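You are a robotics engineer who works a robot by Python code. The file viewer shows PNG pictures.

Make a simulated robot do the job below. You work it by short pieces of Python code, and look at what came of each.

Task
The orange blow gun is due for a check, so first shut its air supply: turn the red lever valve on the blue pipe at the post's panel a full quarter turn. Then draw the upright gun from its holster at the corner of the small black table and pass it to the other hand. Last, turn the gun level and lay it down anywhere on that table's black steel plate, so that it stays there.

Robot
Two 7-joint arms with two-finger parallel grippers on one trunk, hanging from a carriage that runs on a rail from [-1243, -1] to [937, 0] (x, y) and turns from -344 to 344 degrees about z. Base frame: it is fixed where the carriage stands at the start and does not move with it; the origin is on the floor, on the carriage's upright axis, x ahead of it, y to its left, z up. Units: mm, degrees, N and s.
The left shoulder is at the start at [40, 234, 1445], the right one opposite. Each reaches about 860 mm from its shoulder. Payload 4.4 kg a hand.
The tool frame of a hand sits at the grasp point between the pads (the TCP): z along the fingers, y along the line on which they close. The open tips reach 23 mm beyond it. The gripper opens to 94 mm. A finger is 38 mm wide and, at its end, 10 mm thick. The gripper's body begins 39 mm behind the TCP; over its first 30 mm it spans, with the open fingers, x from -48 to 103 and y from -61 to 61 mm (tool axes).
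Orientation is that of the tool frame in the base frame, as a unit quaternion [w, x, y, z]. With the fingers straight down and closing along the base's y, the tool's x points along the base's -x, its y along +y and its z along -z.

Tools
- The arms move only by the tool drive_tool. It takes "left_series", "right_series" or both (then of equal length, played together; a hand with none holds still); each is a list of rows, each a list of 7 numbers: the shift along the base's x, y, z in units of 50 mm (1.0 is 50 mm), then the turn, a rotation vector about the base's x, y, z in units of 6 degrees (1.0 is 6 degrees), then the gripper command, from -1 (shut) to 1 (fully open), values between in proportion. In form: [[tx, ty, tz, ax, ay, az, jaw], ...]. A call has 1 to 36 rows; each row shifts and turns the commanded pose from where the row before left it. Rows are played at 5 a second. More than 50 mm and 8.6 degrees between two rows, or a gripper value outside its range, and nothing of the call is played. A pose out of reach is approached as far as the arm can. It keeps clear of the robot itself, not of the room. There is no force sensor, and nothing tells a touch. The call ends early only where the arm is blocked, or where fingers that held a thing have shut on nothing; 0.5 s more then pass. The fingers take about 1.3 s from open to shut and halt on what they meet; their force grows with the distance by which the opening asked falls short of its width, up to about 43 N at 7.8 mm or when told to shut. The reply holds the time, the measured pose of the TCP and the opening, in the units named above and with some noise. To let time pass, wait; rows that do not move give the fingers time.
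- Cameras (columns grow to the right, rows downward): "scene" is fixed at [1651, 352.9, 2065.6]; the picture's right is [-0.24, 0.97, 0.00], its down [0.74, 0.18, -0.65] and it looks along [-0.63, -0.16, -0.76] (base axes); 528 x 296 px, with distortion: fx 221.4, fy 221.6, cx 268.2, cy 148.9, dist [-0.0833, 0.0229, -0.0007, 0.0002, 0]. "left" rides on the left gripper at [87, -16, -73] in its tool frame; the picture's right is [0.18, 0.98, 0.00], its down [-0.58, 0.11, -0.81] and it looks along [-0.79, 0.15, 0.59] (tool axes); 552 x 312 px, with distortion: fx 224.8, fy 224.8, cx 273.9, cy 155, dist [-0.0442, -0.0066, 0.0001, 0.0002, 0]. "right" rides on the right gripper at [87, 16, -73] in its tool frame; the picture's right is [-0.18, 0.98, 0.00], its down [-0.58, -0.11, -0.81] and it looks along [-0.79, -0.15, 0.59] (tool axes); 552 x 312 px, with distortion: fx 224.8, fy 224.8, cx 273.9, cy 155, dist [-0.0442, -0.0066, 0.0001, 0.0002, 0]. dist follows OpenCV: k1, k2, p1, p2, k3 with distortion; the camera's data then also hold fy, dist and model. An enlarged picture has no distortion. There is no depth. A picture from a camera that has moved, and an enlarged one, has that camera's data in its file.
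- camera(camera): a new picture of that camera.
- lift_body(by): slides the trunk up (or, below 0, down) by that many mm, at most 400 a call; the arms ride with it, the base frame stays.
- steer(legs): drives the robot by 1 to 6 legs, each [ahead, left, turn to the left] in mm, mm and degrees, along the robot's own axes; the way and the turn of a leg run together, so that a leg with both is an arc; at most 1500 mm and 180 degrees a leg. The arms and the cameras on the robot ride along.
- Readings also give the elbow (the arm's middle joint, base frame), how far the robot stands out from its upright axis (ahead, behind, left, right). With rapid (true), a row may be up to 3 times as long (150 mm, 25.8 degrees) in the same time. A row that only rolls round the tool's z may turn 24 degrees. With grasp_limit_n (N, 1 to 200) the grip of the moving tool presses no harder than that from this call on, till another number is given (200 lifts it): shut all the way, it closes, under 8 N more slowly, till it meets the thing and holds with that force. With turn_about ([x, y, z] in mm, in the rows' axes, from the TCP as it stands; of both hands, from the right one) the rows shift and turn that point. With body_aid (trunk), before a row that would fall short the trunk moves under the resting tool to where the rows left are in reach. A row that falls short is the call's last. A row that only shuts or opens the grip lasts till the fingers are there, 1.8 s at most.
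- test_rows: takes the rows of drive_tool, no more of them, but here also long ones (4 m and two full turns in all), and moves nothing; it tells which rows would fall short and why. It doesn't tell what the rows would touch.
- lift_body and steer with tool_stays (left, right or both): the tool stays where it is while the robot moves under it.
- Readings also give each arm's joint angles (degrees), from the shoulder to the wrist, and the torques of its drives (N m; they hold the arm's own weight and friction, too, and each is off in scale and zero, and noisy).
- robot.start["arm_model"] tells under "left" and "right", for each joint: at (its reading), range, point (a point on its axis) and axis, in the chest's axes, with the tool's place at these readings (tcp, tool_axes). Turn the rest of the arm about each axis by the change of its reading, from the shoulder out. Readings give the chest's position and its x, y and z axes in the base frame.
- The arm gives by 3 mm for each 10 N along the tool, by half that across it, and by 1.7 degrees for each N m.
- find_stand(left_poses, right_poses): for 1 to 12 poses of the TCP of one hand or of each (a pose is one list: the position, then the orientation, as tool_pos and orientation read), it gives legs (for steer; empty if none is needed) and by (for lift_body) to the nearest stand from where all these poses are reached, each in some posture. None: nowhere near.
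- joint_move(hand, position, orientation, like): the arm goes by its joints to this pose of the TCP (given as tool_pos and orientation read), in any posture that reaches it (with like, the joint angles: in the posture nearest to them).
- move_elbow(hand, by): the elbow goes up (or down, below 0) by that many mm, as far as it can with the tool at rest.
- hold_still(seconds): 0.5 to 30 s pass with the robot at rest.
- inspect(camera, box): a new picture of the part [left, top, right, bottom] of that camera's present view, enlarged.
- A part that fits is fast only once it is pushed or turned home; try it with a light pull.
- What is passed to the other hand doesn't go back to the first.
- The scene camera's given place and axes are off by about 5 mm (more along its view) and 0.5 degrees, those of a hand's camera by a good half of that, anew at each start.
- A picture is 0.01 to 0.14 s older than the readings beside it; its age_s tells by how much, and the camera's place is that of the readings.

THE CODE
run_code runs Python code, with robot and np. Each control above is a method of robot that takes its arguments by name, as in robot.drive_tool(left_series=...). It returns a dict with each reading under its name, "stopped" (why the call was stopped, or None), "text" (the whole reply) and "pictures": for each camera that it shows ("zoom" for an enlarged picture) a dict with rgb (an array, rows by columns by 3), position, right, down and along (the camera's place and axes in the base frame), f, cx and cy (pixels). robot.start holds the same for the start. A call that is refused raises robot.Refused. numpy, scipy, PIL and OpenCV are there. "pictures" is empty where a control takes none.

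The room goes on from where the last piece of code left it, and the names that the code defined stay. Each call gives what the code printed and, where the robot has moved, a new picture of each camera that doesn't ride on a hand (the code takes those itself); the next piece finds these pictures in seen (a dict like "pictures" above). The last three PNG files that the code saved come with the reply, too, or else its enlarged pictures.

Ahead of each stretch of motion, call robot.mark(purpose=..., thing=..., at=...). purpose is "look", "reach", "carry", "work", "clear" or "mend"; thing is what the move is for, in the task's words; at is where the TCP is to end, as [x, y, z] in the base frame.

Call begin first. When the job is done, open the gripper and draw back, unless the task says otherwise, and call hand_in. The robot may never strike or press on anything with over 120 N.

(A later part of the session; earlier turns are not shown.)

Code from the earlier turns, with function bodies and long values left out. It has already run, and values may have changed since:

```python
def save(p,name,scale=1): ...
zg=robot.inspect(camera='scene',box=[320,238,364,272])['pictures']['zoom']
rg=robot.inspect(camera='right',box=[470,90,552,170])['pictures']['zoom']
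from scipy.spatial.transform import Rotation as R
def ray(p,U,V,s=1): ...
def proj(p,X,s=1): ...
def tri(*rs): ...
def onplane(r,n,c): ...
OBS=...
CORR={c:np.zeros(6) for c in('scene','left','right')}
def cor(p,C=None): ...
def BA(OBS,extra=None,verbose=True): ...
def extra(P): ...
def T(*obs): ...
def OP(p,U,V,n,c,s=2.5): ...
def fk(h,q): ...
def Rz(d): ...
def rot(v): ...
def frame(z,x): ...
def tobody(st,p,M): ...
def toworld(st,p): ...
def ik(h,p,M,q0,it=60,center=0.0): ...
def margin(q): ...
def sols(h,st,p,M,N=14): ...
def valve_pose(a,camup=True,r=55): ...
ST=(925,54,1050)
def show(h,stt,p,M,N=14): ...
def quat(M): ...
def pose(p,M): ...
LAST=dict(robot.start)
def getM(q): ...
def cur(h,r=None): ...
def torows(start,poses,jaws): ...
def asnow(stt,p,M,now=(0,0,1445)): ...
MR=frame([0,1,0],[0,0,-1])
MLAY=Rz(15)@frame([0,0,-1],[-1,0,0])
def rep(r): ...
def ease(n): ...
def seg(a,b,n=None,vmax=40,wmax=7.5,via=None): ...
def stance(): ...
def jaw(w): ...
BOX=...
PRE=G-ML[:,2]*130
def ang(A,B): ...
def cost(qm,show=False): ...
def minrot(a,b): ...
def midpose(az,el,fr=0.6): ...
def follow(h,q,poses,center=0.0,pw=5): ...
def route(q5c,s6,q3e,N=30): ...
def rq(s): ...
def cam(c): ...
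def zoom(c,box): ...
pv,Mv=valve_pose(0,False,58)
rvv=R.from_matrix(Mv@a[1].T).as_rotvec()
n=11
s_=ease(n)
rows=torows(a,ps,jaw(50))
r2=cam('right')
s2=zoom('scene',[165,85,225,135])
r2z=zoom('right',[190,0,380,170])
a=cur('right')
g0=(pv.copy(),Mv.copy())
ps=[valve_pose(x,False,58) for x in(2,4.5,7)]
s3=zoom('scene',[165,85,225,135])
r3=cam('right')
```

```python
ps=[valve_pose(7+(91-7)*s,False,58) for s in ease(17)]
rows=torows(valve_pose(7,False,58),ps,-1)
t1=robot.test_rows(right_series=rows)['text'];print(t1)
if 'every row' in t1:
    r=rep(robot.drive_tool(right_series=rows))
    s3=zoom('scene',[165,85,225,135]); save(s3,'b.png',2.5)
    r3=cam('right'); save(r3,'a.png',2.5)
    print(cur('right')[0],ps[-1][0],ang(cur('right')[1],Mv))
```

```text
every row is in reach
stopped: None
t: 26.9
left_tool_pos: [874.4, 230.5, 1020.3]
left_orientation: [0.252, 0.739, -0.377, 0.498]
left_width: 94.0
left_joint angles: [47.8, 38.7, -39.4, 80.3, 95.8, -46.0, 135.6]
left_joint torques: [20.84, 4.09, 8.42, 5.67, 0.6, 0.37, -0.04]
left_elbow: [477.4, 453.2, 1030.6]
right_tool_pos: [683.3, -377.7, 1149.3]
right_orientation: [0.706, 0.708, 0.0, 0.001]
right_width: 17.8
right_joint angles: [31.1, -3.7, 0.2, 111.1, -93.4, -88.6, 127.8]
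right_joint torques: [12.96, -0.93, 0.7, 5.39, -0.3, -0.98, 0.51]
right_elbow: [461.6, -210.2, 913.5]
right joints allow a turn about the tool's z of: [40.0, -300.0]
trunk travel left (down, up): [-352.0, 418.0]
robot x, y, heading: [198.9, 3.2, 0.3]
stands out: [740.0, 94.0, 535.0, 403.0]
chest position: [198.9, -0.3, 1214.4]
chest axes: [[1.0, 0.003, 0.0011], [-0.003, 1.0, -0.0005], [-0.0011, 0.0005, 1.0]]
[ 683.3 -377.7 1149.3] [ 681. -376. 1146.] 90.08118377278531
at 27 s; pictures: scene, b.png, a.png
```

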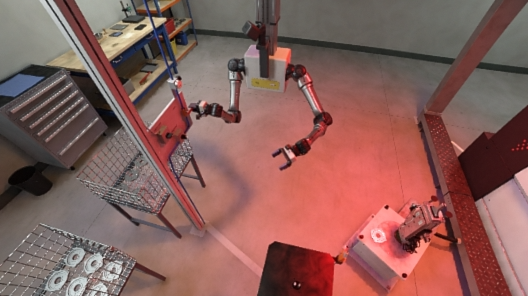

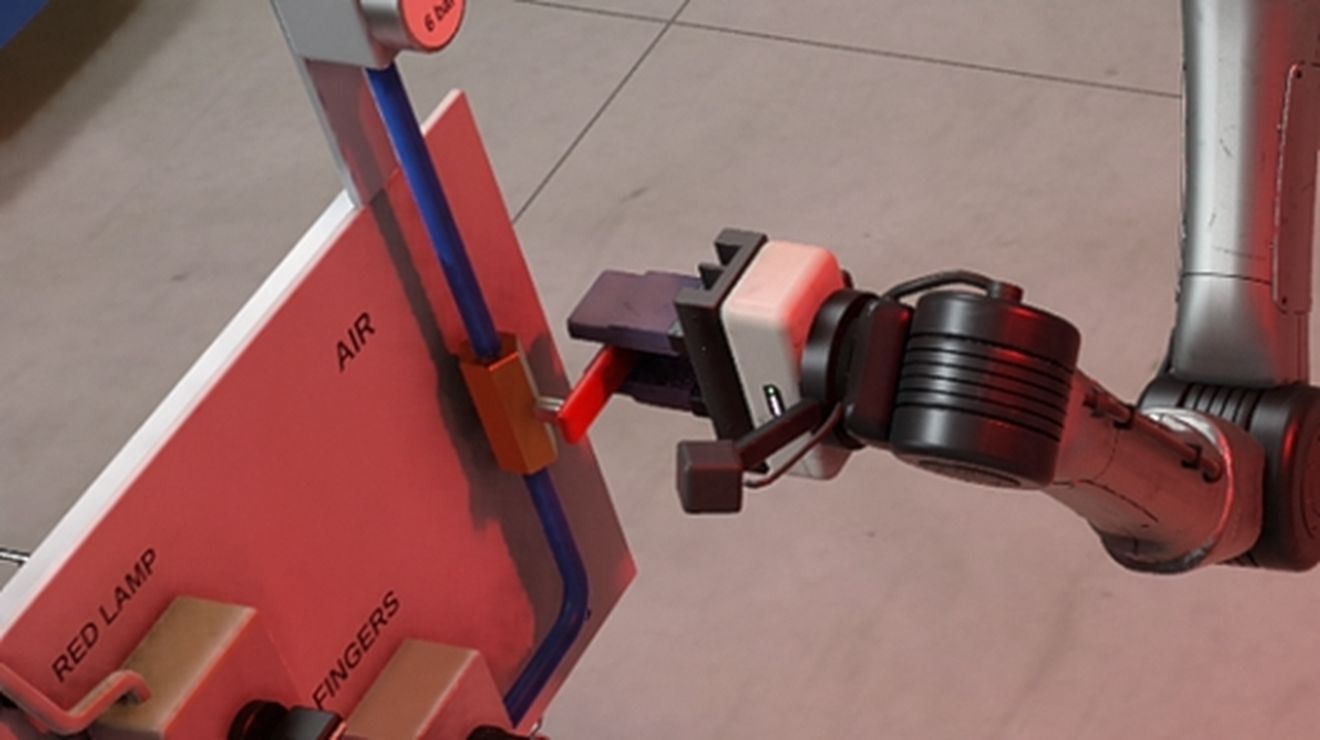

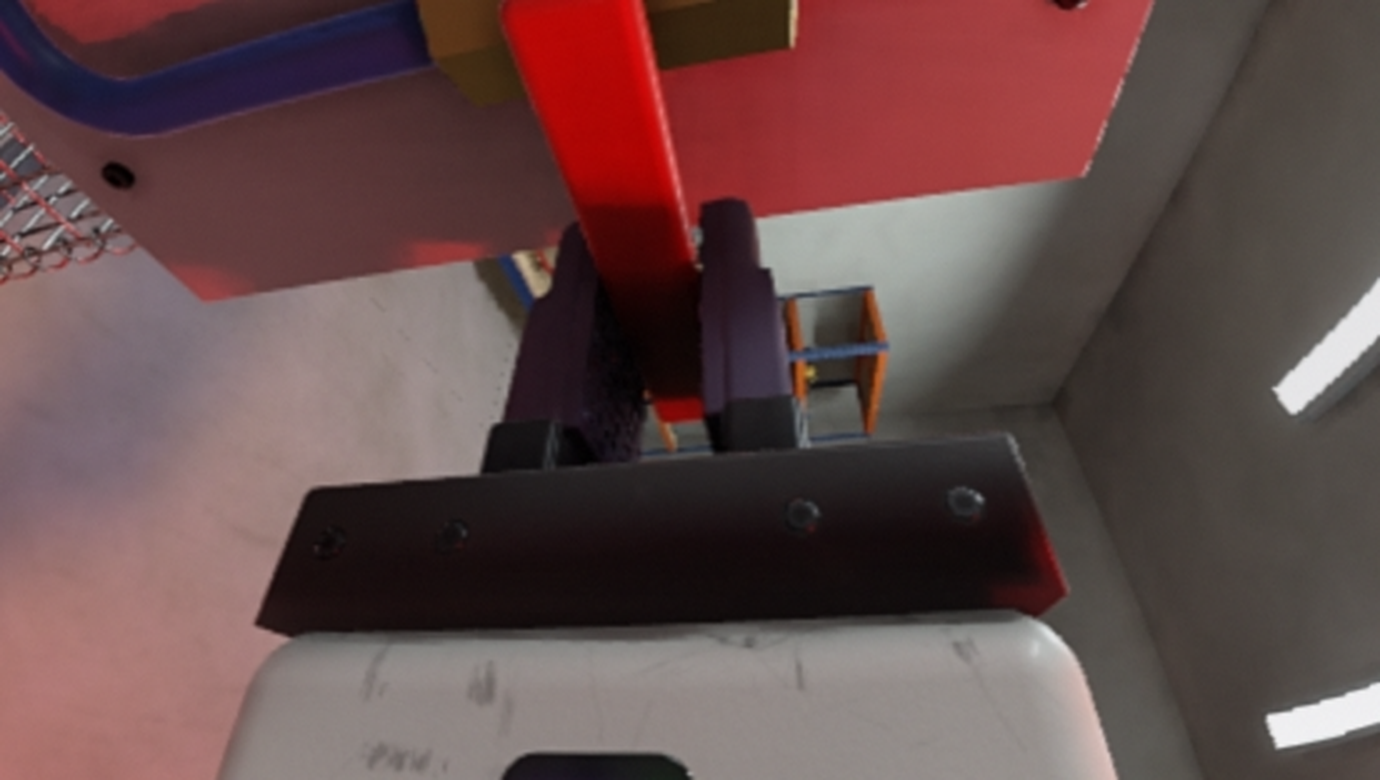

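```python
now=stance(); a=cur('right')
RDY=np.array([1255,470,900.])
tgt=asnow(ST,RDY,MR,now)
rvv=R.from_matrix(tgt[1]@a[1].T).as_rotvec(); print(np.degrees(np.linalg.norm(rvv)),tgt[0])
n=26; s_=ease(n)
def bez(c,s):
    c=[np.array(v,float) for v in c]
    while len(c)>1: c=[c[i]*(1-s)+c[i+1]*s for i in range(len(c)-1)]
    return c[0]
ps=[(bez([a[0],a[0]+[0,170,0],tgt[0]],s),R.from_rotvec(rvv*np.clip((s-0.1)/0.9,0,1)).as_matrix()@a[1]) for s in s_]
for p,M in ps[:8]: print(p,(BOX@M.T+p).min(0)[1])
Q,w=follow('right',LAST['right_joint angles'],[tobody(now,*x) for x in ps],5,3); print(Q[::5],w,toworld(now,fk('right',Q[-1])[2][3]))
ex2=[asnow(ST,[1255,610,897],MR,now),asnow(ST,[1340,520,850],MLAY,now),asnow(ST,[1340,520,767],MLAY,now)]
t1=robot.test_rows(right_series=torows(a,ps+ex2,1))['text'];print(t1)
rows=[[0,0,0,0,0,0,jaw(66)]]+torows(a,ps,jaw(66)); print(max(np.linalg.norm(r_[3:6])*6 for r_ in rows))
if 'every row' in t1:
    robot.mark(purpose='clear',thing='red lever valve',at=[float(v) for v in tgt[0]])
    r=rep(robot.drive_tool(right_series=rows))
    s4=zoom('scene',[165,90,205,130]); save(s4,'b.png',2.5)
```

```text
142.74652023466413 [ 773.1   11.  1064.4]
[ 683.3 -374.  1149.3] -397.1866155513148
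[ 683.4 -366.6 1149.2] -389.749275256165
[ 683.7 -355.3 1148.9] -378.50694741220826
[ 684.4 -340.2 1148.3] -364.2483621687581
[ 685.4 -324.8 1147.3] -354.86146083690244
[ 686.7 -309.3 1146.1] -345.01705496424876
[ 688.4 -293.6 1144.4] -334.6330395415407
[ 690.5 -277.7 1142.5] -323.63245258356216
[[ 31.2  -3.9  -0.3 111.2 -93.7 -89.  127.7]
 [ 25.7  -3.4 -10.9 113.9 -95.6 -84.6 124.4]
 [ 18.1   5.4 -24.9 119.2 -88.6 -68.8 114.7]
 [ 18.5  14.4 -34.9 121.1 -71.8 -52.2  99.1]
 [ 30.8  23.3 -47.9 117.8 -39.4 -42.1  76.8]
 [ 48.3  26.4 -63.4 109.9 -12.  -36.9  63.4]] 3.0550206319974164e-05 [ 509.3 -374.8  993.6]
every row is in reach
6.895967161094906
stopped: None
t: 33.8
left_tool_pos: [872.4, 230.8, 1019.8]
left_orientation: [0.252, 0.739, -0.377, 0.498]
left_width: 94.0
left_joint angles: [47.8, 38.7, -39.4, 80.3, 95.8, -46.1, 135.6]
left_joint torques: [21.35, 4.35, 8.0, 5.43, 0.58, 0.43, -0.08]
left_elbow: [477.4, 453.2, 1030.6]
right_tool_pos: [770.9, 11.7, 1061.4]
right_orientation: [0.67, -0.216, 0.674, 0.225]
right_width: 65.9
right_joint angles: [48.4, 26.4, -64.0, 109.5, -12.7, -36.5, 65.1]
right_joint torques: [18.38, 0.02, 9.19, 5.31, -0.39, -0.01, -0.02]
right_elbow: [507.4, -376.5, 992.7]
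right joints allow a turn about the tool's z of: [160.0, -320.0]
trunk travel left (down, up): [-352.0, 418.0]
robot x, y, heading: [198.9, 3.2, 0.3]
stands out: [739.0, 94.0, 535.0, 451.0]
chest position: [196.8, -0.5, 1214.8]
chest axes: [[1.0, 0.003, 0.0002], [-0.003, 1.0, -0.0001], [-0.0002, 0.0001, 1.0]]
at 34 s; pictures: scene, b.png
```

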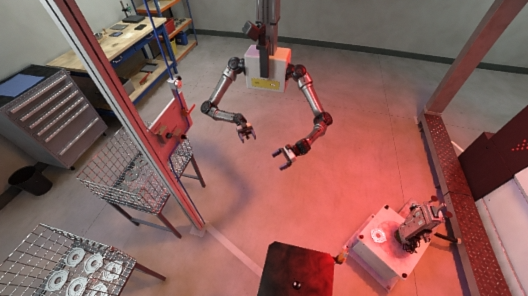

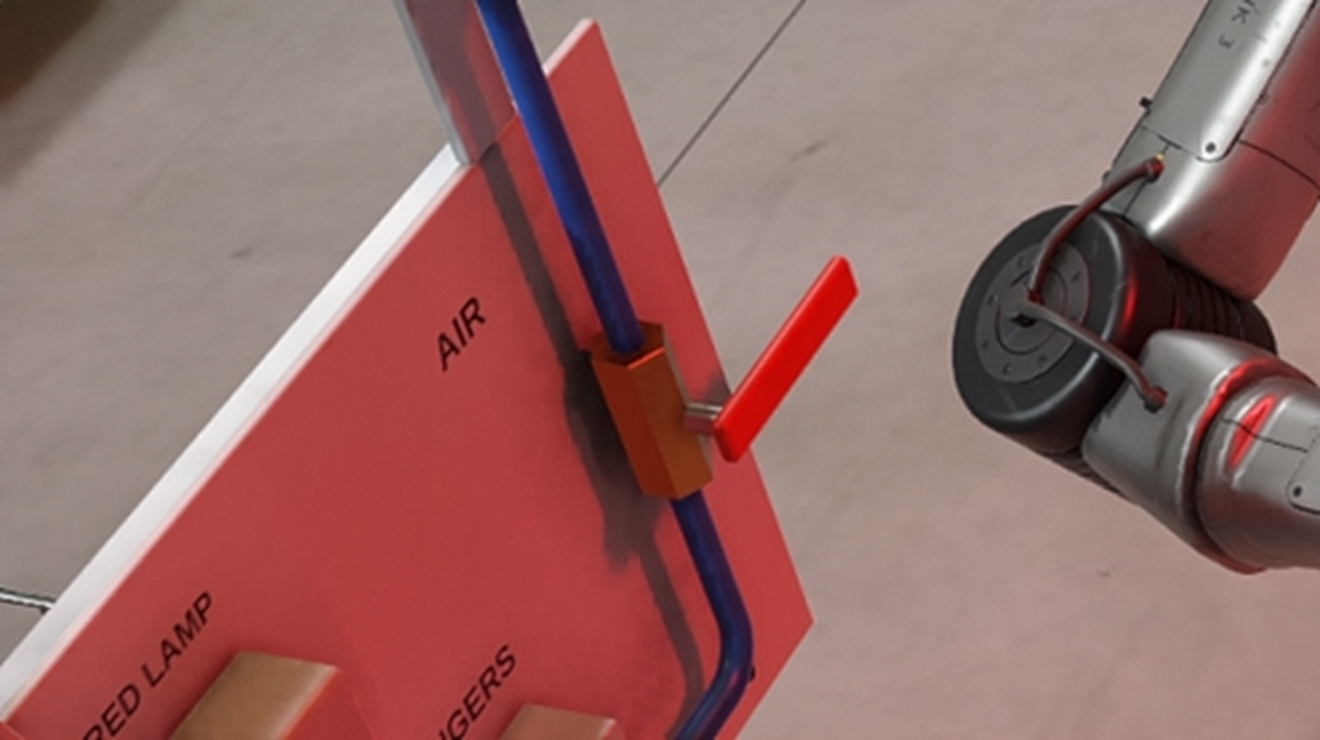

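```python
A_=OP(s4,733,460,[0,1,0],-382);B_=OP(s4,858,292,[0,1,0],-382);print(A_,B_,np.degrees(np.arctan2(B_[2]-A_[2],A_[0]-B_[0])))
robot.mark(purpose='reach',thing='orange blow gun',at=[float(PRE[0]),float(PRE[1]),1020.0])
d=925-198.5
r=rep(robot.steer(legs=[[0,0,53.8],[float(d*np.cos(np.radians(54))),float(-d*np.sin(np.radians(54))),0]]))
l5=cam('left'); save(l5,'a.png',2.5)
r5=cam('right'); save(r5,'b.png',2.5)
```

```text
[ 749.  -382.  1140.9] [ 652.4 -382.  1138.8] -1.2234623862636824
stopped: None
t: 40.6
left_tool_pos: [1124.7, 684.3, 1019.4]
left_orientation: [-0.004, 0.83, 0.004, 0.557]
left_width: 94.0
left_joint angles: [47.8, 38.7, -39.4, 80.3, 95.8, -46.1, 135.6]
left_joint torques: [21.08, 3.8, 8.34, 5.62, 0.55, 0.36, -0.04]
left_elbow: [715.3, 492.9, 1027.9]
right_tool_pos: [1242.4, 474.7, 1061.5]
right_orientation: [0.492, -0.5, 0.5, 0.507]
right_width: 65.9
right_joint angles: [48.3, 26.4, -63.9, 109.4, -12.8, -36.4, 65.1]
right_joint torques: [18.22, 0.67, 8.59, 5.09, -0.41, 0.18, 0.05]
right_elbow: [1406.3, 35.4, 991.8]
trunk travel left (down, up): [-352.0, 418.0]
robot x, y, heading: [918.5, -0.8, 55.0]
stands out: [739.0, 94.0, 535.0, 450.0]
chest position: [920.0, 0.6, 1214.7]
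chest axes: [[0.5781, 0.816, -0.0001], [-0.816, 0.5781, 0.0], [0.0001, 0.0001, 1.0]]
at 41 s; pictures: scene, a.png, b.png
```

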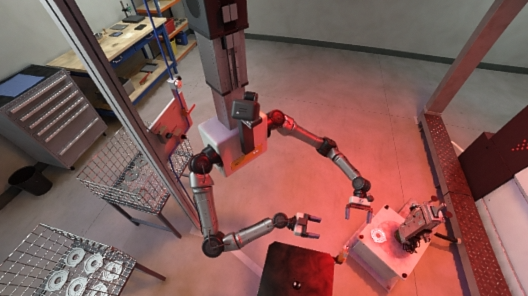

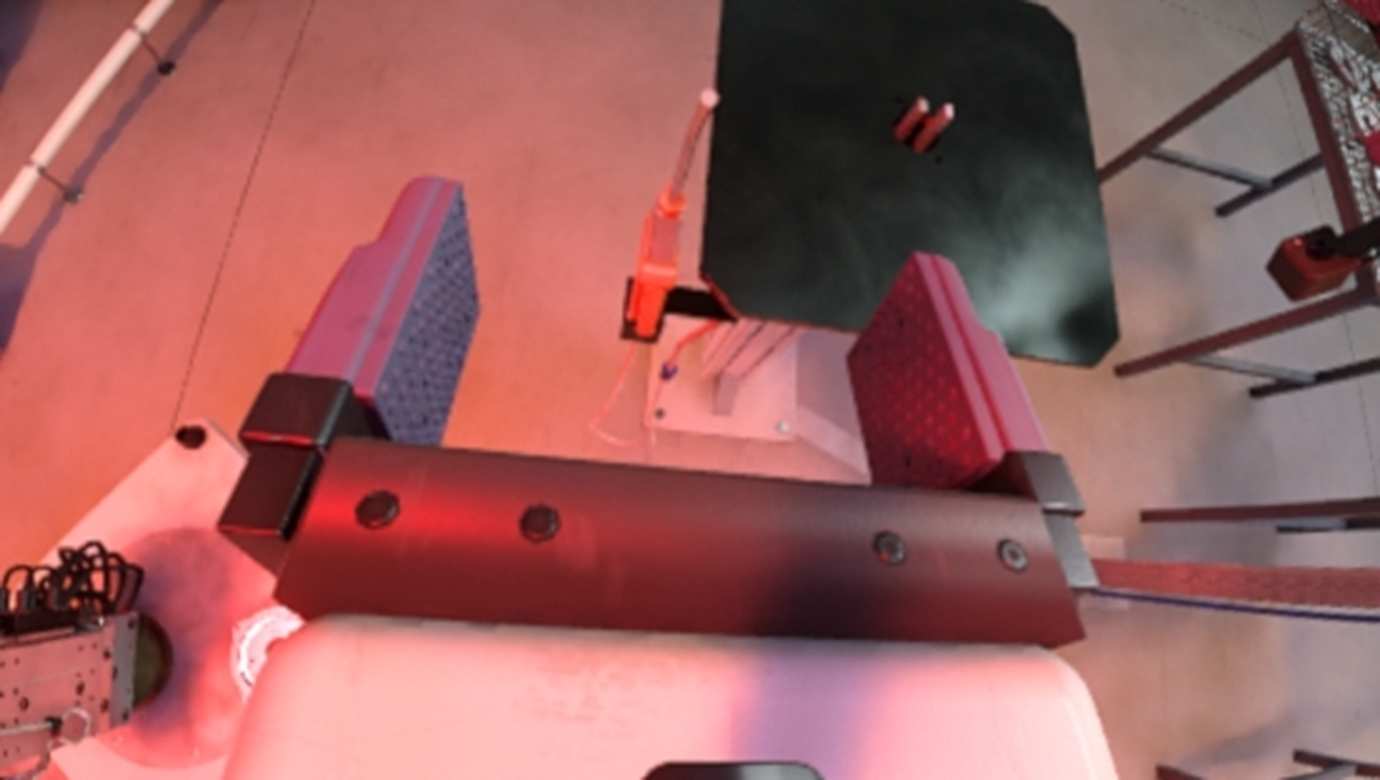

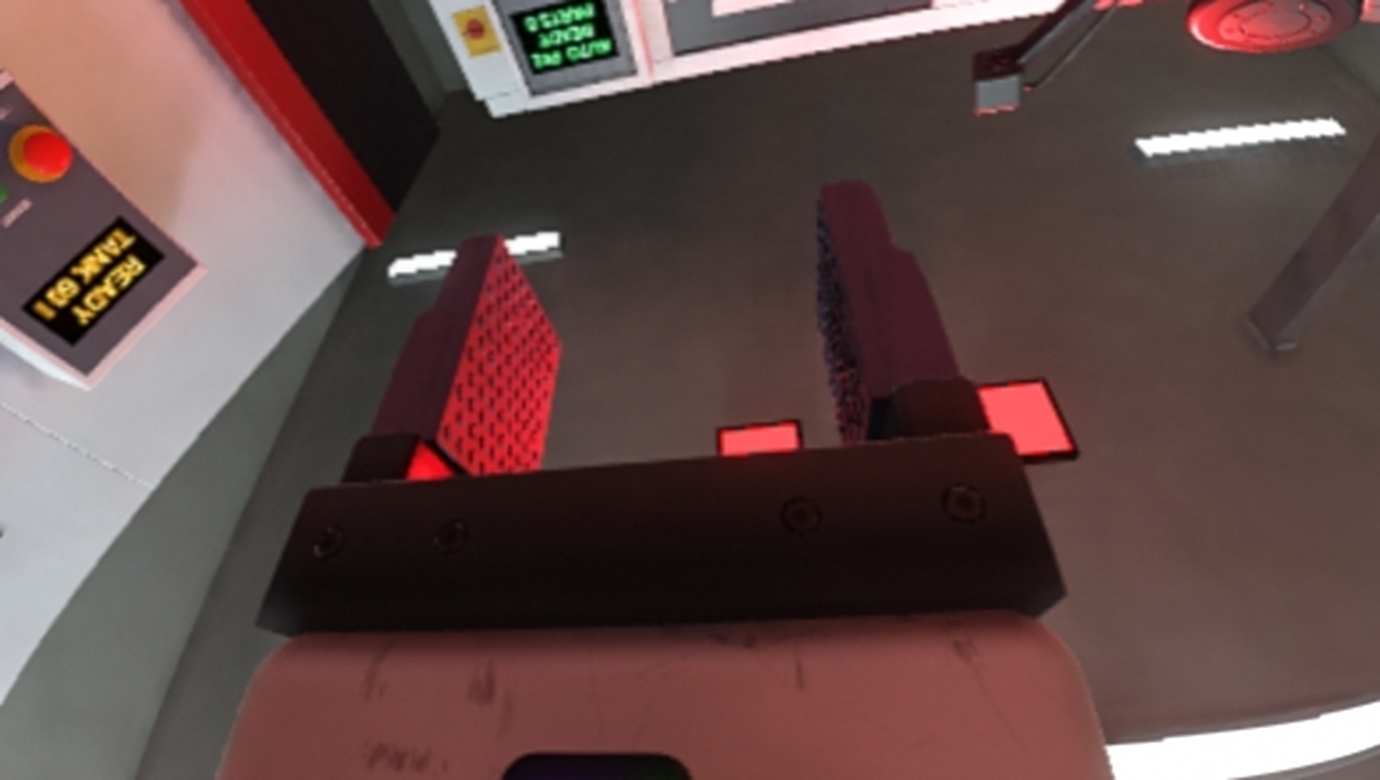

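```python
def gam(p,name,scale=2.5,g=0.6):
    a=(255*(np.asarray(p['rgb'])/255.)**g).astype(np.uint8); save({'rgb':a},name,scale)
l5z=zoom('left',[225,28,320,160]); gam(l5z,'a.png',g=0.8)
l5h=zoom('left',[235,95,305,155]); gam(l5h,'b.png')
l5t=zoom('left',[270,0,460,160])
robot.mark(purpose='reach',thing='orange blow gun',at=[1125,684,854])
r=rep(robot.lift_body(by=-165))
l6=cam('left'); save(l6,'c.png',2.5)
```

```text
stopped: None
t: 43.2
left_tool_pos: [1124.3, 684.9, 855.5]
left_orientation: [-0.004, 0.83, 0.004, 0.557]
left_width: 94.0
left_joint angles: [47.9, 38.7, -39.3, 80.4, 95.7, -46.1, 135.7]
left_joint torques: [20.94, 3.91, 8.54, 5.56, 0.74, 0.45, -0.08]
left_elbow: [712.9, 494.6, 865.3]
right_tool_pos: [1243.4, 475.5, 897.0]
right_orientation: [0.493, -0.5, 0.5, 0.507]
right_width: 65.9
right_joint angles: [48.5, 26.4, -64.0, 109.5, -12.6, -36.5, 65.1]
right_joint torques: [17.9, 0.47, 8.97, 4.58, -0.48, 0.18, 0.02]
right_elbow: [1406.6, 38.1, 831.8]
trunk travel left (down, up): [-187.0, 583.0]
robot x, y, heading: [918.6, -0.8, 55.0]
stands out: [739.0, 94.0, 536.0, 450.0]
chest position: [919.4, 0.9, 1050.2]
chest axes: [[0.578, 0.816, 0.0002], [-0.816, 0.578, 0.0], [-0.0001, -0.0002, 1.0]]
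at 43 s; pictures: scene, a.png, b.png, c.png
```

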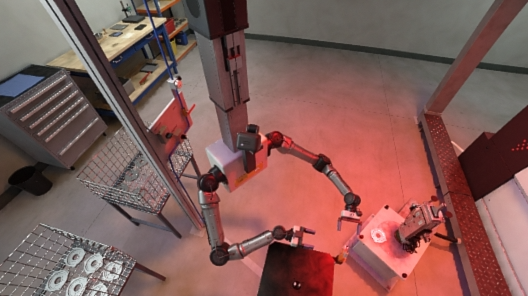

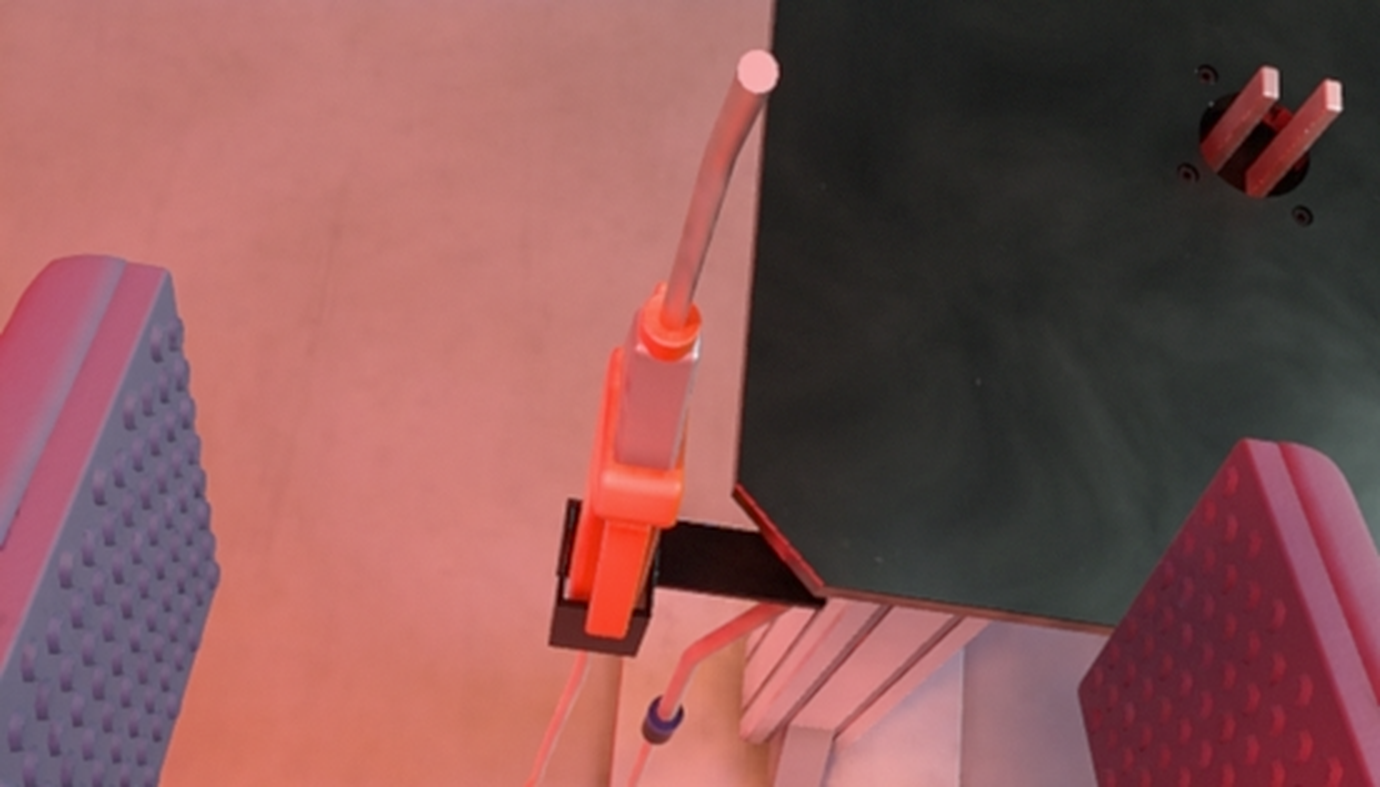

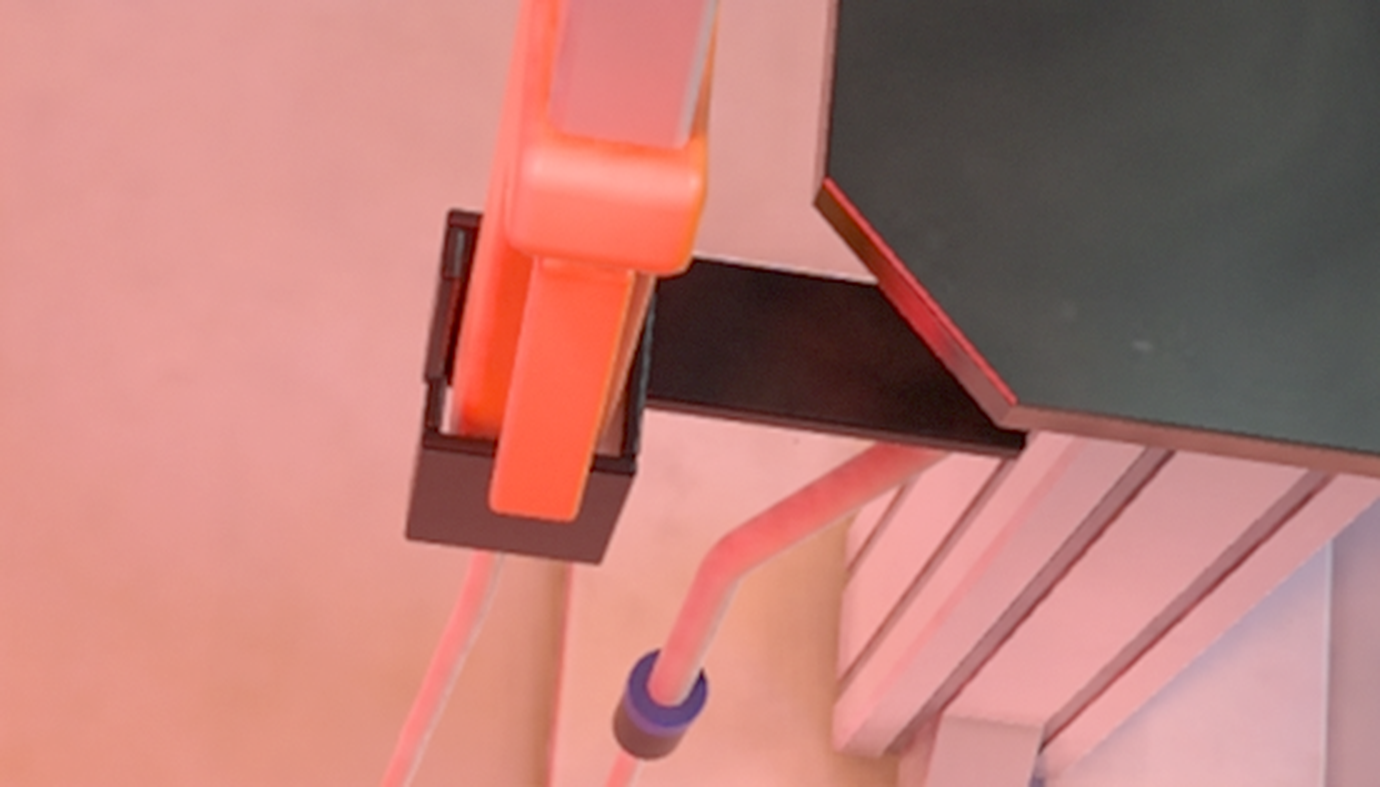

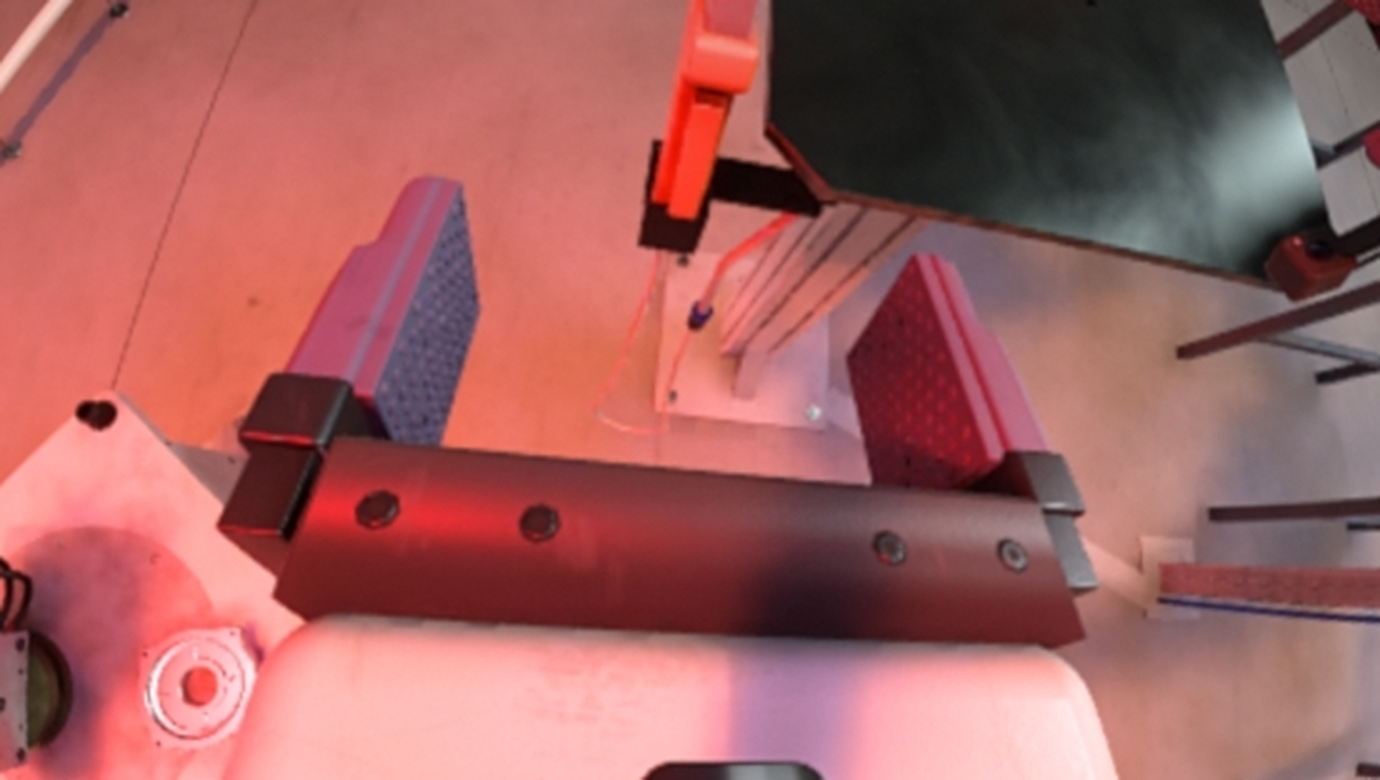

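```python
l6z=zoom('left',[240,0,330,110]); gam(l6z,'a.png',g=0.8)
l6h=zoom('left',[245,50,295,105]); gam(l6h,'b.png',g=0.5)
s6=zoom('scene',[325,245,355,270]); gam(s6,'c.png',g=0.55)
print('tip',T((l5z,758,72),(zg,876,107),(rg,970,730)))
print('base',T((l5z,675,315),(zg,760,312),(rg,798,597)))
print('pC',OP(l5h,1016,403,[0,0,1],742.3),OP(l5h,827,180,[0,0,1],742.3))
```

```text
tip (array([1238.4,  677.2,  967.2]), array([2.5, 0.9, 2.1]))
base (array([1258.9,  677.2,  869. ]), array([2.5, 1.5, 1.6]))
pC [1250.   608.2  742.3] [1280.3  638.4  742.3]
at 43 s; pictures: a.png, b.png, c.png
```

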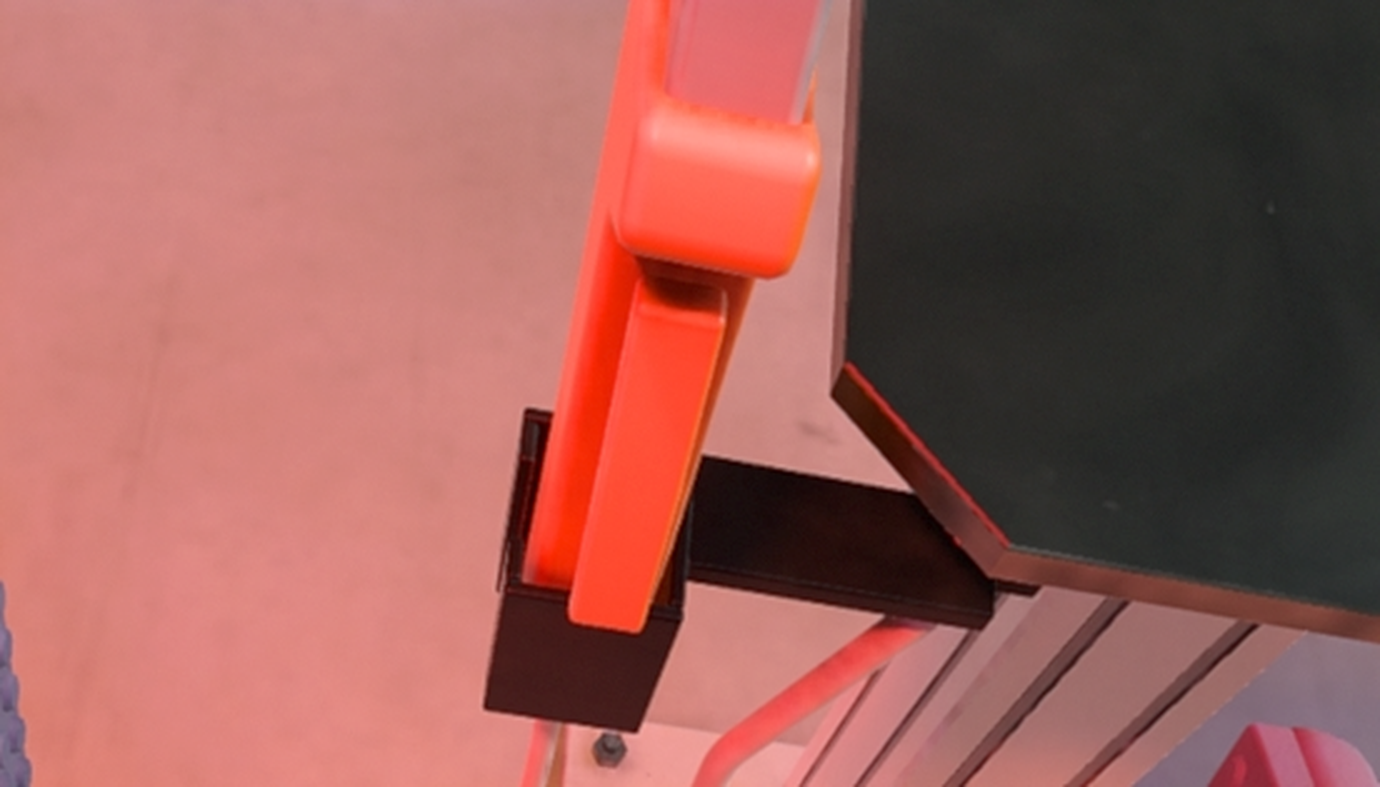

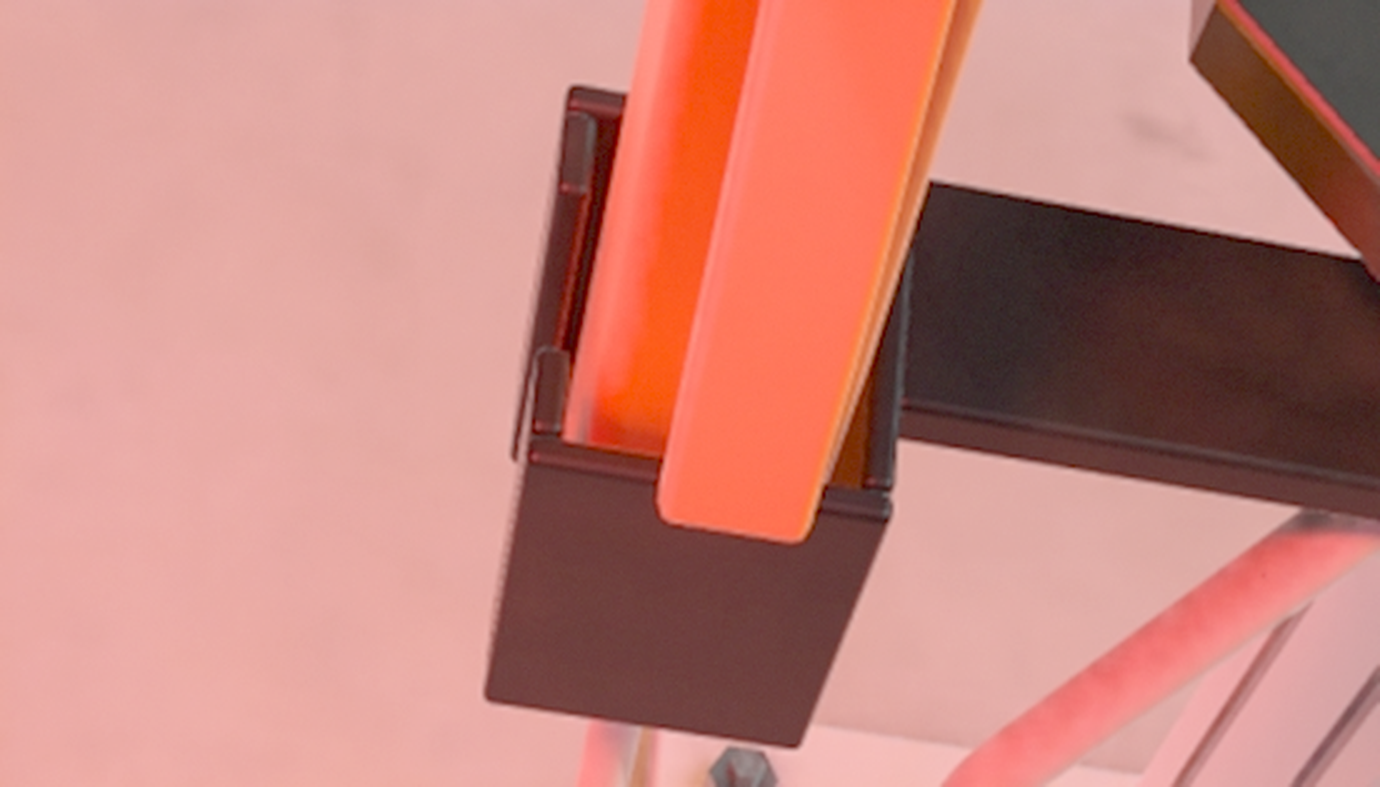

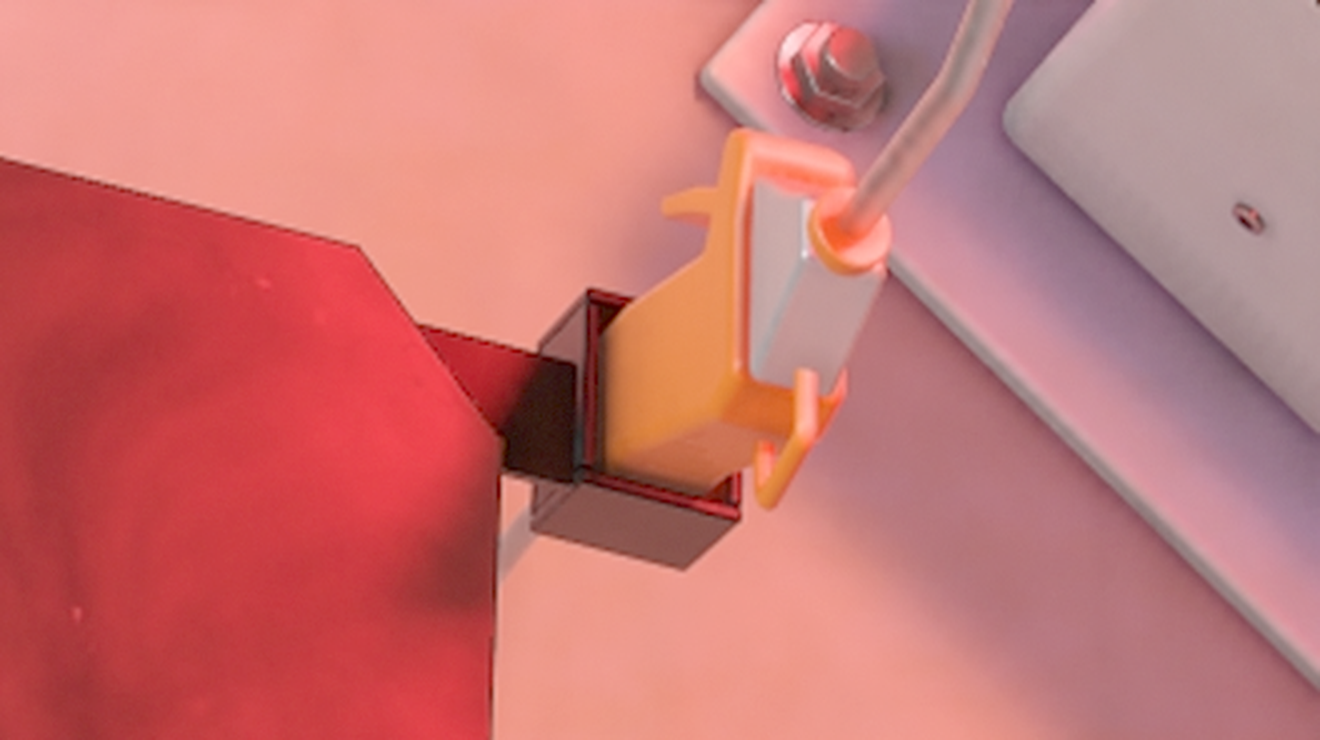

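```python
OBS['pC']+=[(l5h,1016,403),(l6z,1010,547)]
OBS['pD']+=[(l5h,829,179),(l6z,848,363)]
OBS['f1']+=[(l5z,1333,96)]; OBS['f2']+=[(l5z,1270,83)]
OBS['s1']+=[(l5z,1302,215)]; OBS['s3']+=[(l5z,1187,173)]
OBS['ntip']+=[(l5z,758,72)]; OBS['nbase']+=[(l5z,675,315)]
OBS['hA']=[(l5h,636,460),(l6h,890,503),(s6,590,289)]   # holster top, -x -y
OBS['hB']=[(l5h,423,436),(l6h,530,447)]                # top, -x +y
OBS['hC']=[(l5h,449,210),(l6h,571,87),(s6,740,514)]    # top, +x +y
OBS['hD']=[(l5h,407,539),(l6h,486,698)]                # bottom -x +y
OBS['hE']=[(l5h,600,563),(l6h,799,747)]
OBS['trigA']=[(l5h,490,512),(l6h,658,521)]
OBS['trigB']=[(l5h,578,521),(l6h,812,544)]
OBS['coupl']=[(l5h,667,686),(rg,413,227)]
CORR0=dict(CORR)
C,P=BA(OBS,extra,False);CORR.update(C)
for c in C: print(c,np.array2string(C[c],precision=2))
for k in('pA','pB','pC','pD','f1','f2','ntip','nbend','nbase','hA','hB','hC','hD','hE','trigA','trigB','coupl','hexT1'): print(k,P[k],T(*OBS[k])[1])
print('left only',[T(*[o for o in OBS[k] if o[0] is l5h or o[0] is l6z or o[0] is l6h])[0] for k in('pC','pD','hA','hC')])
yg=P['nbase'][1]
print('gun side',[OP(rg,*uv,[0,1,0],yg-10) for uv in[(592,416),(627,388),(710,488),(750,487),(757,516),(700,552),(678,545),(778,580),(768,592)]])
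print('gun side scene',[OP(s6,*uv,[0,1,0],yg-10) for uv in[(605,335),(706,256),(728,138),(745,135),(742,372),(722,418),(606,470)]])
print('guard',[OP(l6z,*uv,[1,0,0],1227) for uv in[(615,240),(797,268)]],'body',[OP(l6h,*uv,[0,0,1],P['hA'][2]) for uv in[(563,430),(866,480)]])
```

```text
scene [-0.25  0.48  0.34 -6.5   4.01  5.31]
left [ 0.16 -0.28  0.13  1.91 -0.52 -2.72]
right [-0.19  0.1  -0.32  1.34 -3.33 -3.6 ]
pA [1249.9  294.6  748.1] [0.2 0.7 0.6]
pB [1279.6  264.9  747.8] [0.2 0.8 0.8]
pC [1249.9  609.   748.2] [0.1 0.3 0.2 0.4 0.1]
pD [1280.   638.7  748.3] [0.3 0.1 0.1 0.3 0.1]
f1 [1447.8  442.   777.1] [0.9 0.9 0.2 0.6]
f2 [1447.6  466.2  777.3] [0.5 0.5 0.1 0.6]
ntip [1240.1  675.   965.1] [0.1 0.5 0.6]
nbend [1254.2  675.   928. ] [0.4 0.4]
nbase [1260.8  675.2  866.2] [0.3 0.5 0.6]
hA [1241.1  660.5  726.8] [0.2 0.2 0. ]
hB [1240.6  691.8  727. ] [0.1 0.1]
hC [1276.7  691.7  726.7] [0.1 0.2 0.3]
hD [1238.3  691.9  686.4] [0.2 0.2]
hE [1239.1  660.7  684.7] [0.1 0.1]
trigA [1223.5  682.   746.8] [0.2 0.2]
trigB [1224.1  669.6  745.9] [0.1 0.1]
coupl [1250.3  636.3  581.6] [0.4 0.4]
hexT1 [ 735.3 -402.8 1177.1] [0.5 0.5 0.3]
left only [array([1249.4,  609.2,  748.9]), array([1279.7,  638.8,  748.8]), array([1241.9,  660.3,  725.4]), array([1276.2,  691.8,  727.4])]
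gun side [array([1271.1,  665.2,  725. ]), array([1244.6,  665.2,  727.4]), array([1247.6,  665.2,  800.1]), array([1230.9,  665.2,  813.5]), array([1238.7,  665.2,  827.5]), array([1276. ,  665.2,  823.1]), array([1283. ,  665.2,  812.5]), array([1253.5,  665.2,  860. ]), array([1262. ,  665.2,  861.7])]
gun side scene [array([1247.5,  665.2,  721. ]), array([1252.3,  665.2,  800. ]), array([1234.2,  665.2,  815. ]), array([1237. ,  665.2,  827.5]), array([1280.3,  665.2,  827.6]), array([1285.2,  665.2,  813.7]), array([1274.3,  665.2,  724.8])]
guard [array([1227. ,  687.3,  820.9]), array([1227. ,  666.2,  822. ])] body [array([1242.9,  689.3,  726.8]), array([1242.9,  662.8,  726.8])]
at 43 s; pictures: none, as the robot has not moved
```

```python
ML=rot([0,16,0])@frame([1,0,0],[0,0,1]); G=np.array([1257,676,807.])
a=cur('left')
ps=seg(a,(G,ML),vmax=18,via=[G-ML[:,2]*70])
HO=np.array([1205,650,975.])
print(robot.test_rows(left_series=torows(a,ps+[(G+[0,0,80],ML),(G+[-10,40,110],ML),(HO,ML)],1))['text'])
robot.mark(purpose='reach',thing='orange blow gun',at=[float(v) for v in G])
r=rep(robot.drive_tool(left_series=torows(a,ps,jaw(56))))
l7=cam('left'); save(l7,'a.png',2.5)
s7=zoom('scene',[315,230,370,275]); gam(s7,'b.png',g=0.7)
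```

```text
every row is in reach
stopped: None
t: 45.9
left_tool_pos: [1256.4, 675.6, 806.0]
left_orientation: [0.0, 0.8, -0.002, 0.6]
left_width: 56.1
left_joint angles: [51.8, 17.5, -37.9, 56.1, 97.6, -41.6, 117.9]
left_joint torques: [24.25, 0.23, 5.41, 8.01, 0.55, 0.3, -0.07]
left_elbow: [845.7, 466.9, 844.3]
right_tool_pos: [1243.8, 475.0, 896.3]
right_orientation: [0.492, -0.5, 0.501, 0.507]
right_width: 65.9
right_joint angles: [48.4, 26.4, -63.9, 109.5, -12.7, -36.5, 65.1]
right_joint torques: [18.58, 0.93, 8.81, 5.03, -0.31, 0.22, 0.07]
right_elbow: [1405.2, 36.2, 827.7]
left joints allow a turn about the tool's z of: [290.0, -80.0]
trunk travel left (down, up): [-187.0, 583.0]
robot x, y, heading: [918.6, -0.8, 55.0]
stands out: [793.0, 94.0, 409.0, 450.0]
chest position: [919.3, 0.7, 1050.2]
chest axes: [[0.578, 0.816, 0.0], [-0.816, 0.578, 0.0], [0.0, 0.0, 1.0]]
at 46 s; pictures: scene, a.png, b.png
```

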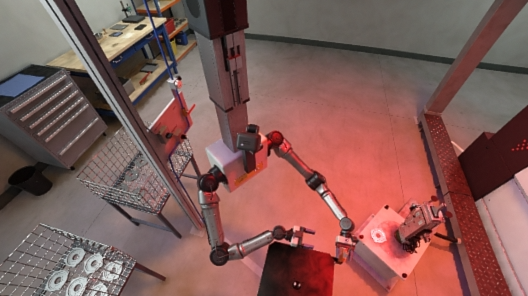

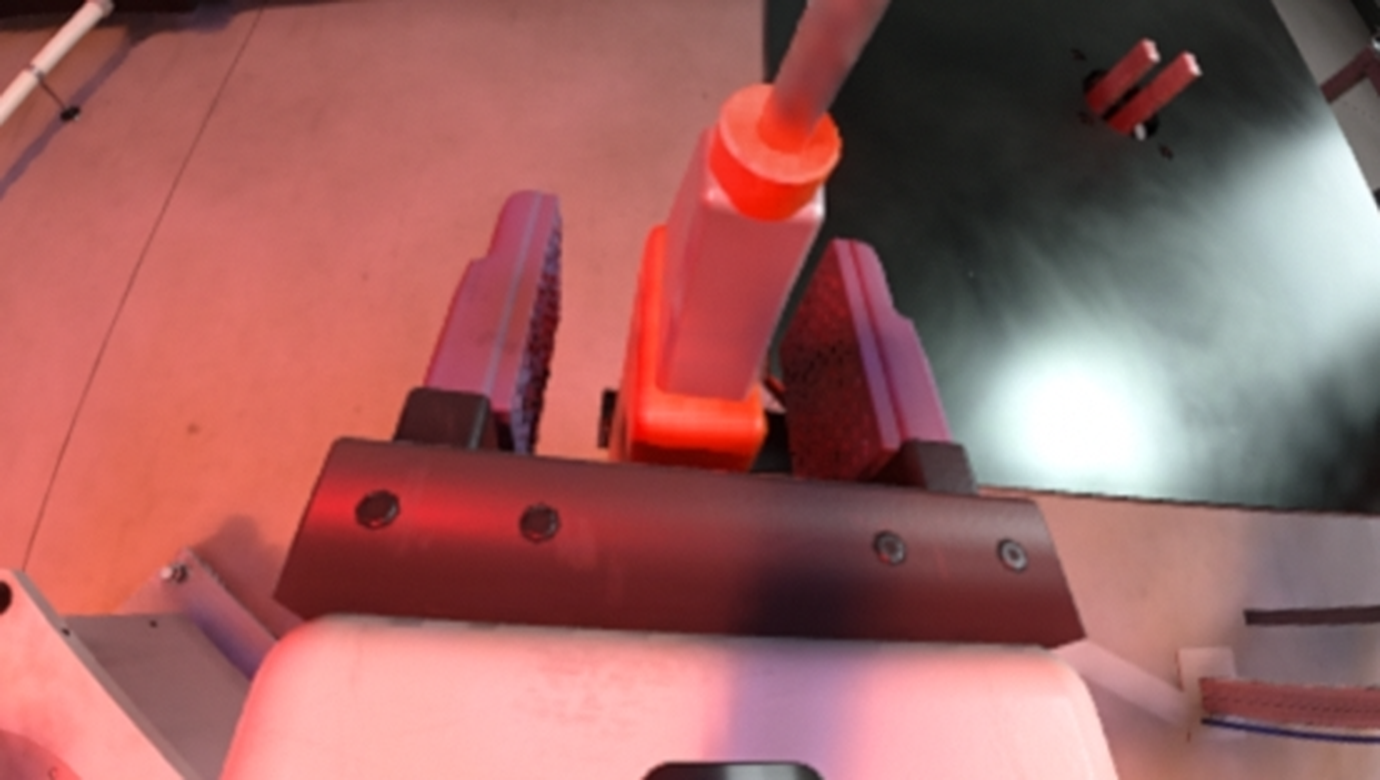

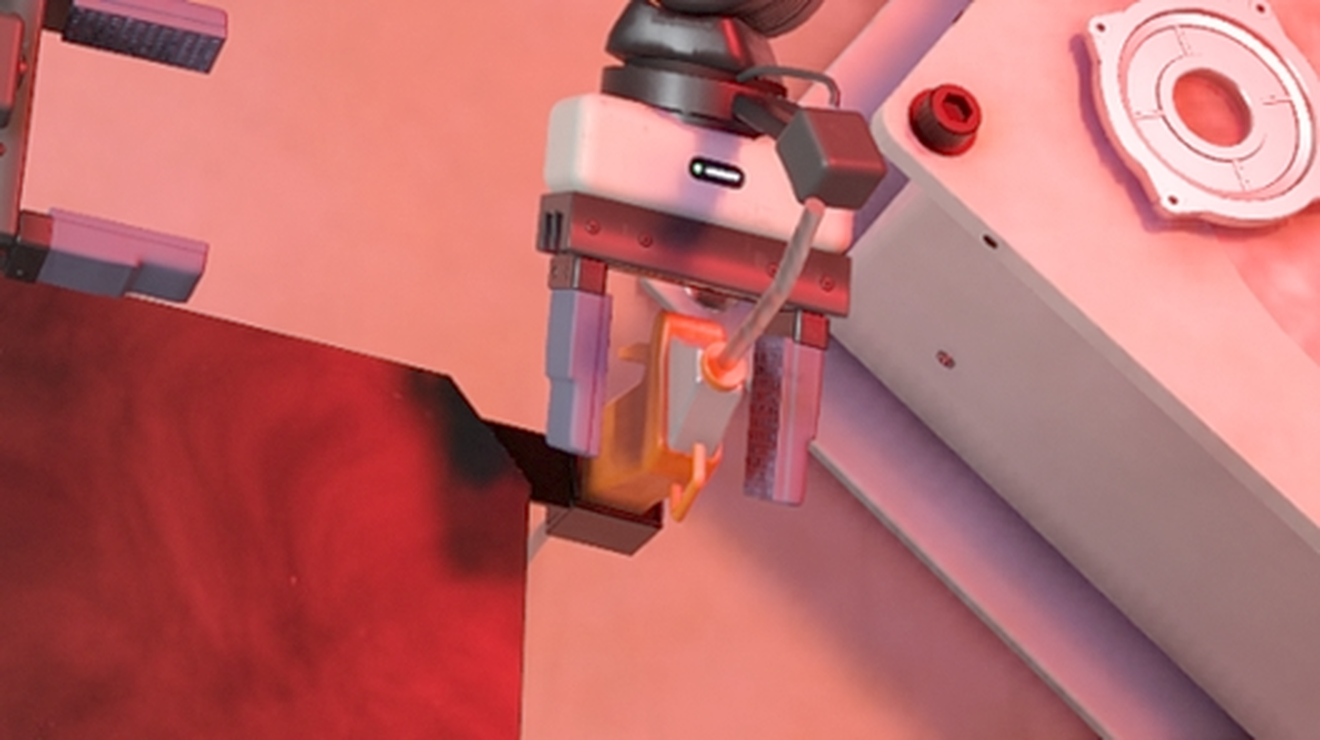

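```python
from scipy.interpolate import PchipInterpolator
HO=np.array([1202,676,975.])
robot.mark(purpose='carry',thing='orange blow gun',at=[float(v) for v in HO])
r=robot.drive_tool(left_series=[[0,0,0,0,0,0,-1]]); print(r['left_width'],r['left_tool_pos'],r['left_orientation'])
l8=cam('left')
if 17<r['left_width']<30:
    W=np.array([G,G+[0,0,55],G+[0,4,76],G+[-2,26,92],G+[-18,42,108],G+[-46,32,132],HO])
    u=np.concatenate([[0],np.cumsum(np.linalg.norm(np.diff(W,axis=0),axis=1))]); f_=PchipInterpolator(u/u[-1],W)
    ps=[(f_(s),ML) for s in ease(22)]
    r=rep(robot.drive_tool(left_series=torows((G,ML),ps,-1)))
l9=cam('left'); save(l9,'a.png',2.5)
s9=zoom('scene',[300,205,375,275]); gam(s9,'b.png',g=0.7)
r9=cam('right'); save(r9,'c.png',2.5)
```

```text
21.6 [1256.3, 675.4, 806.0] [-0.001, 0.8, -0.001, 0.6]
stopped: None
t: 51.7
left_tool_pos: [1201.5, 674.2, 974.1]
left_orientation: [-0.001, 0.8, -0.002, 0.601]
left_width: 21.6
left_joint angles: [60.9, 31.1, -41.2, 77.3, 91.9, -46.7, 145.5]
left_joint torques: [24.34, 1.82, 8.6, 5.44, 0.59, 0.76, -0.08]
left_elbow: [784.4, 515.4, 908.7]
right_tool_pos: [1243.8, 474.9, 896.2]
right_orientation: [0.493, -0.5, 0.501, 0.507]
right_width: 65.9
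right_joint angles: [48.3, 26.4, -63.9, 109.4, -12.8, -36.4, 65.1]
right_joint torques: [17.87, 0.26, 8.68, 4.66, -0.44, 0.08, 0.02]
right_elbow: [1406.4, 33.7, 829.8]
left joints allow a turn about the tool's z of: [310.0, -30.0]
trunk travel left (down, up): [-187.0, 583.0]
robot x, y, heading: [918.6, -0.8, 55.0]
stands out: [746.0, 94.0, 494.0, 450.0]
chest position: [920.4, 0.4, 1050.3]
chest axes: [[0.578, 0.816, -0.0001], [-0.816, 0.578, 0.0], [0.0, 0.0001, 1.0]]
at 52 s; pictures: scene, a.png, b.png, c.png
```

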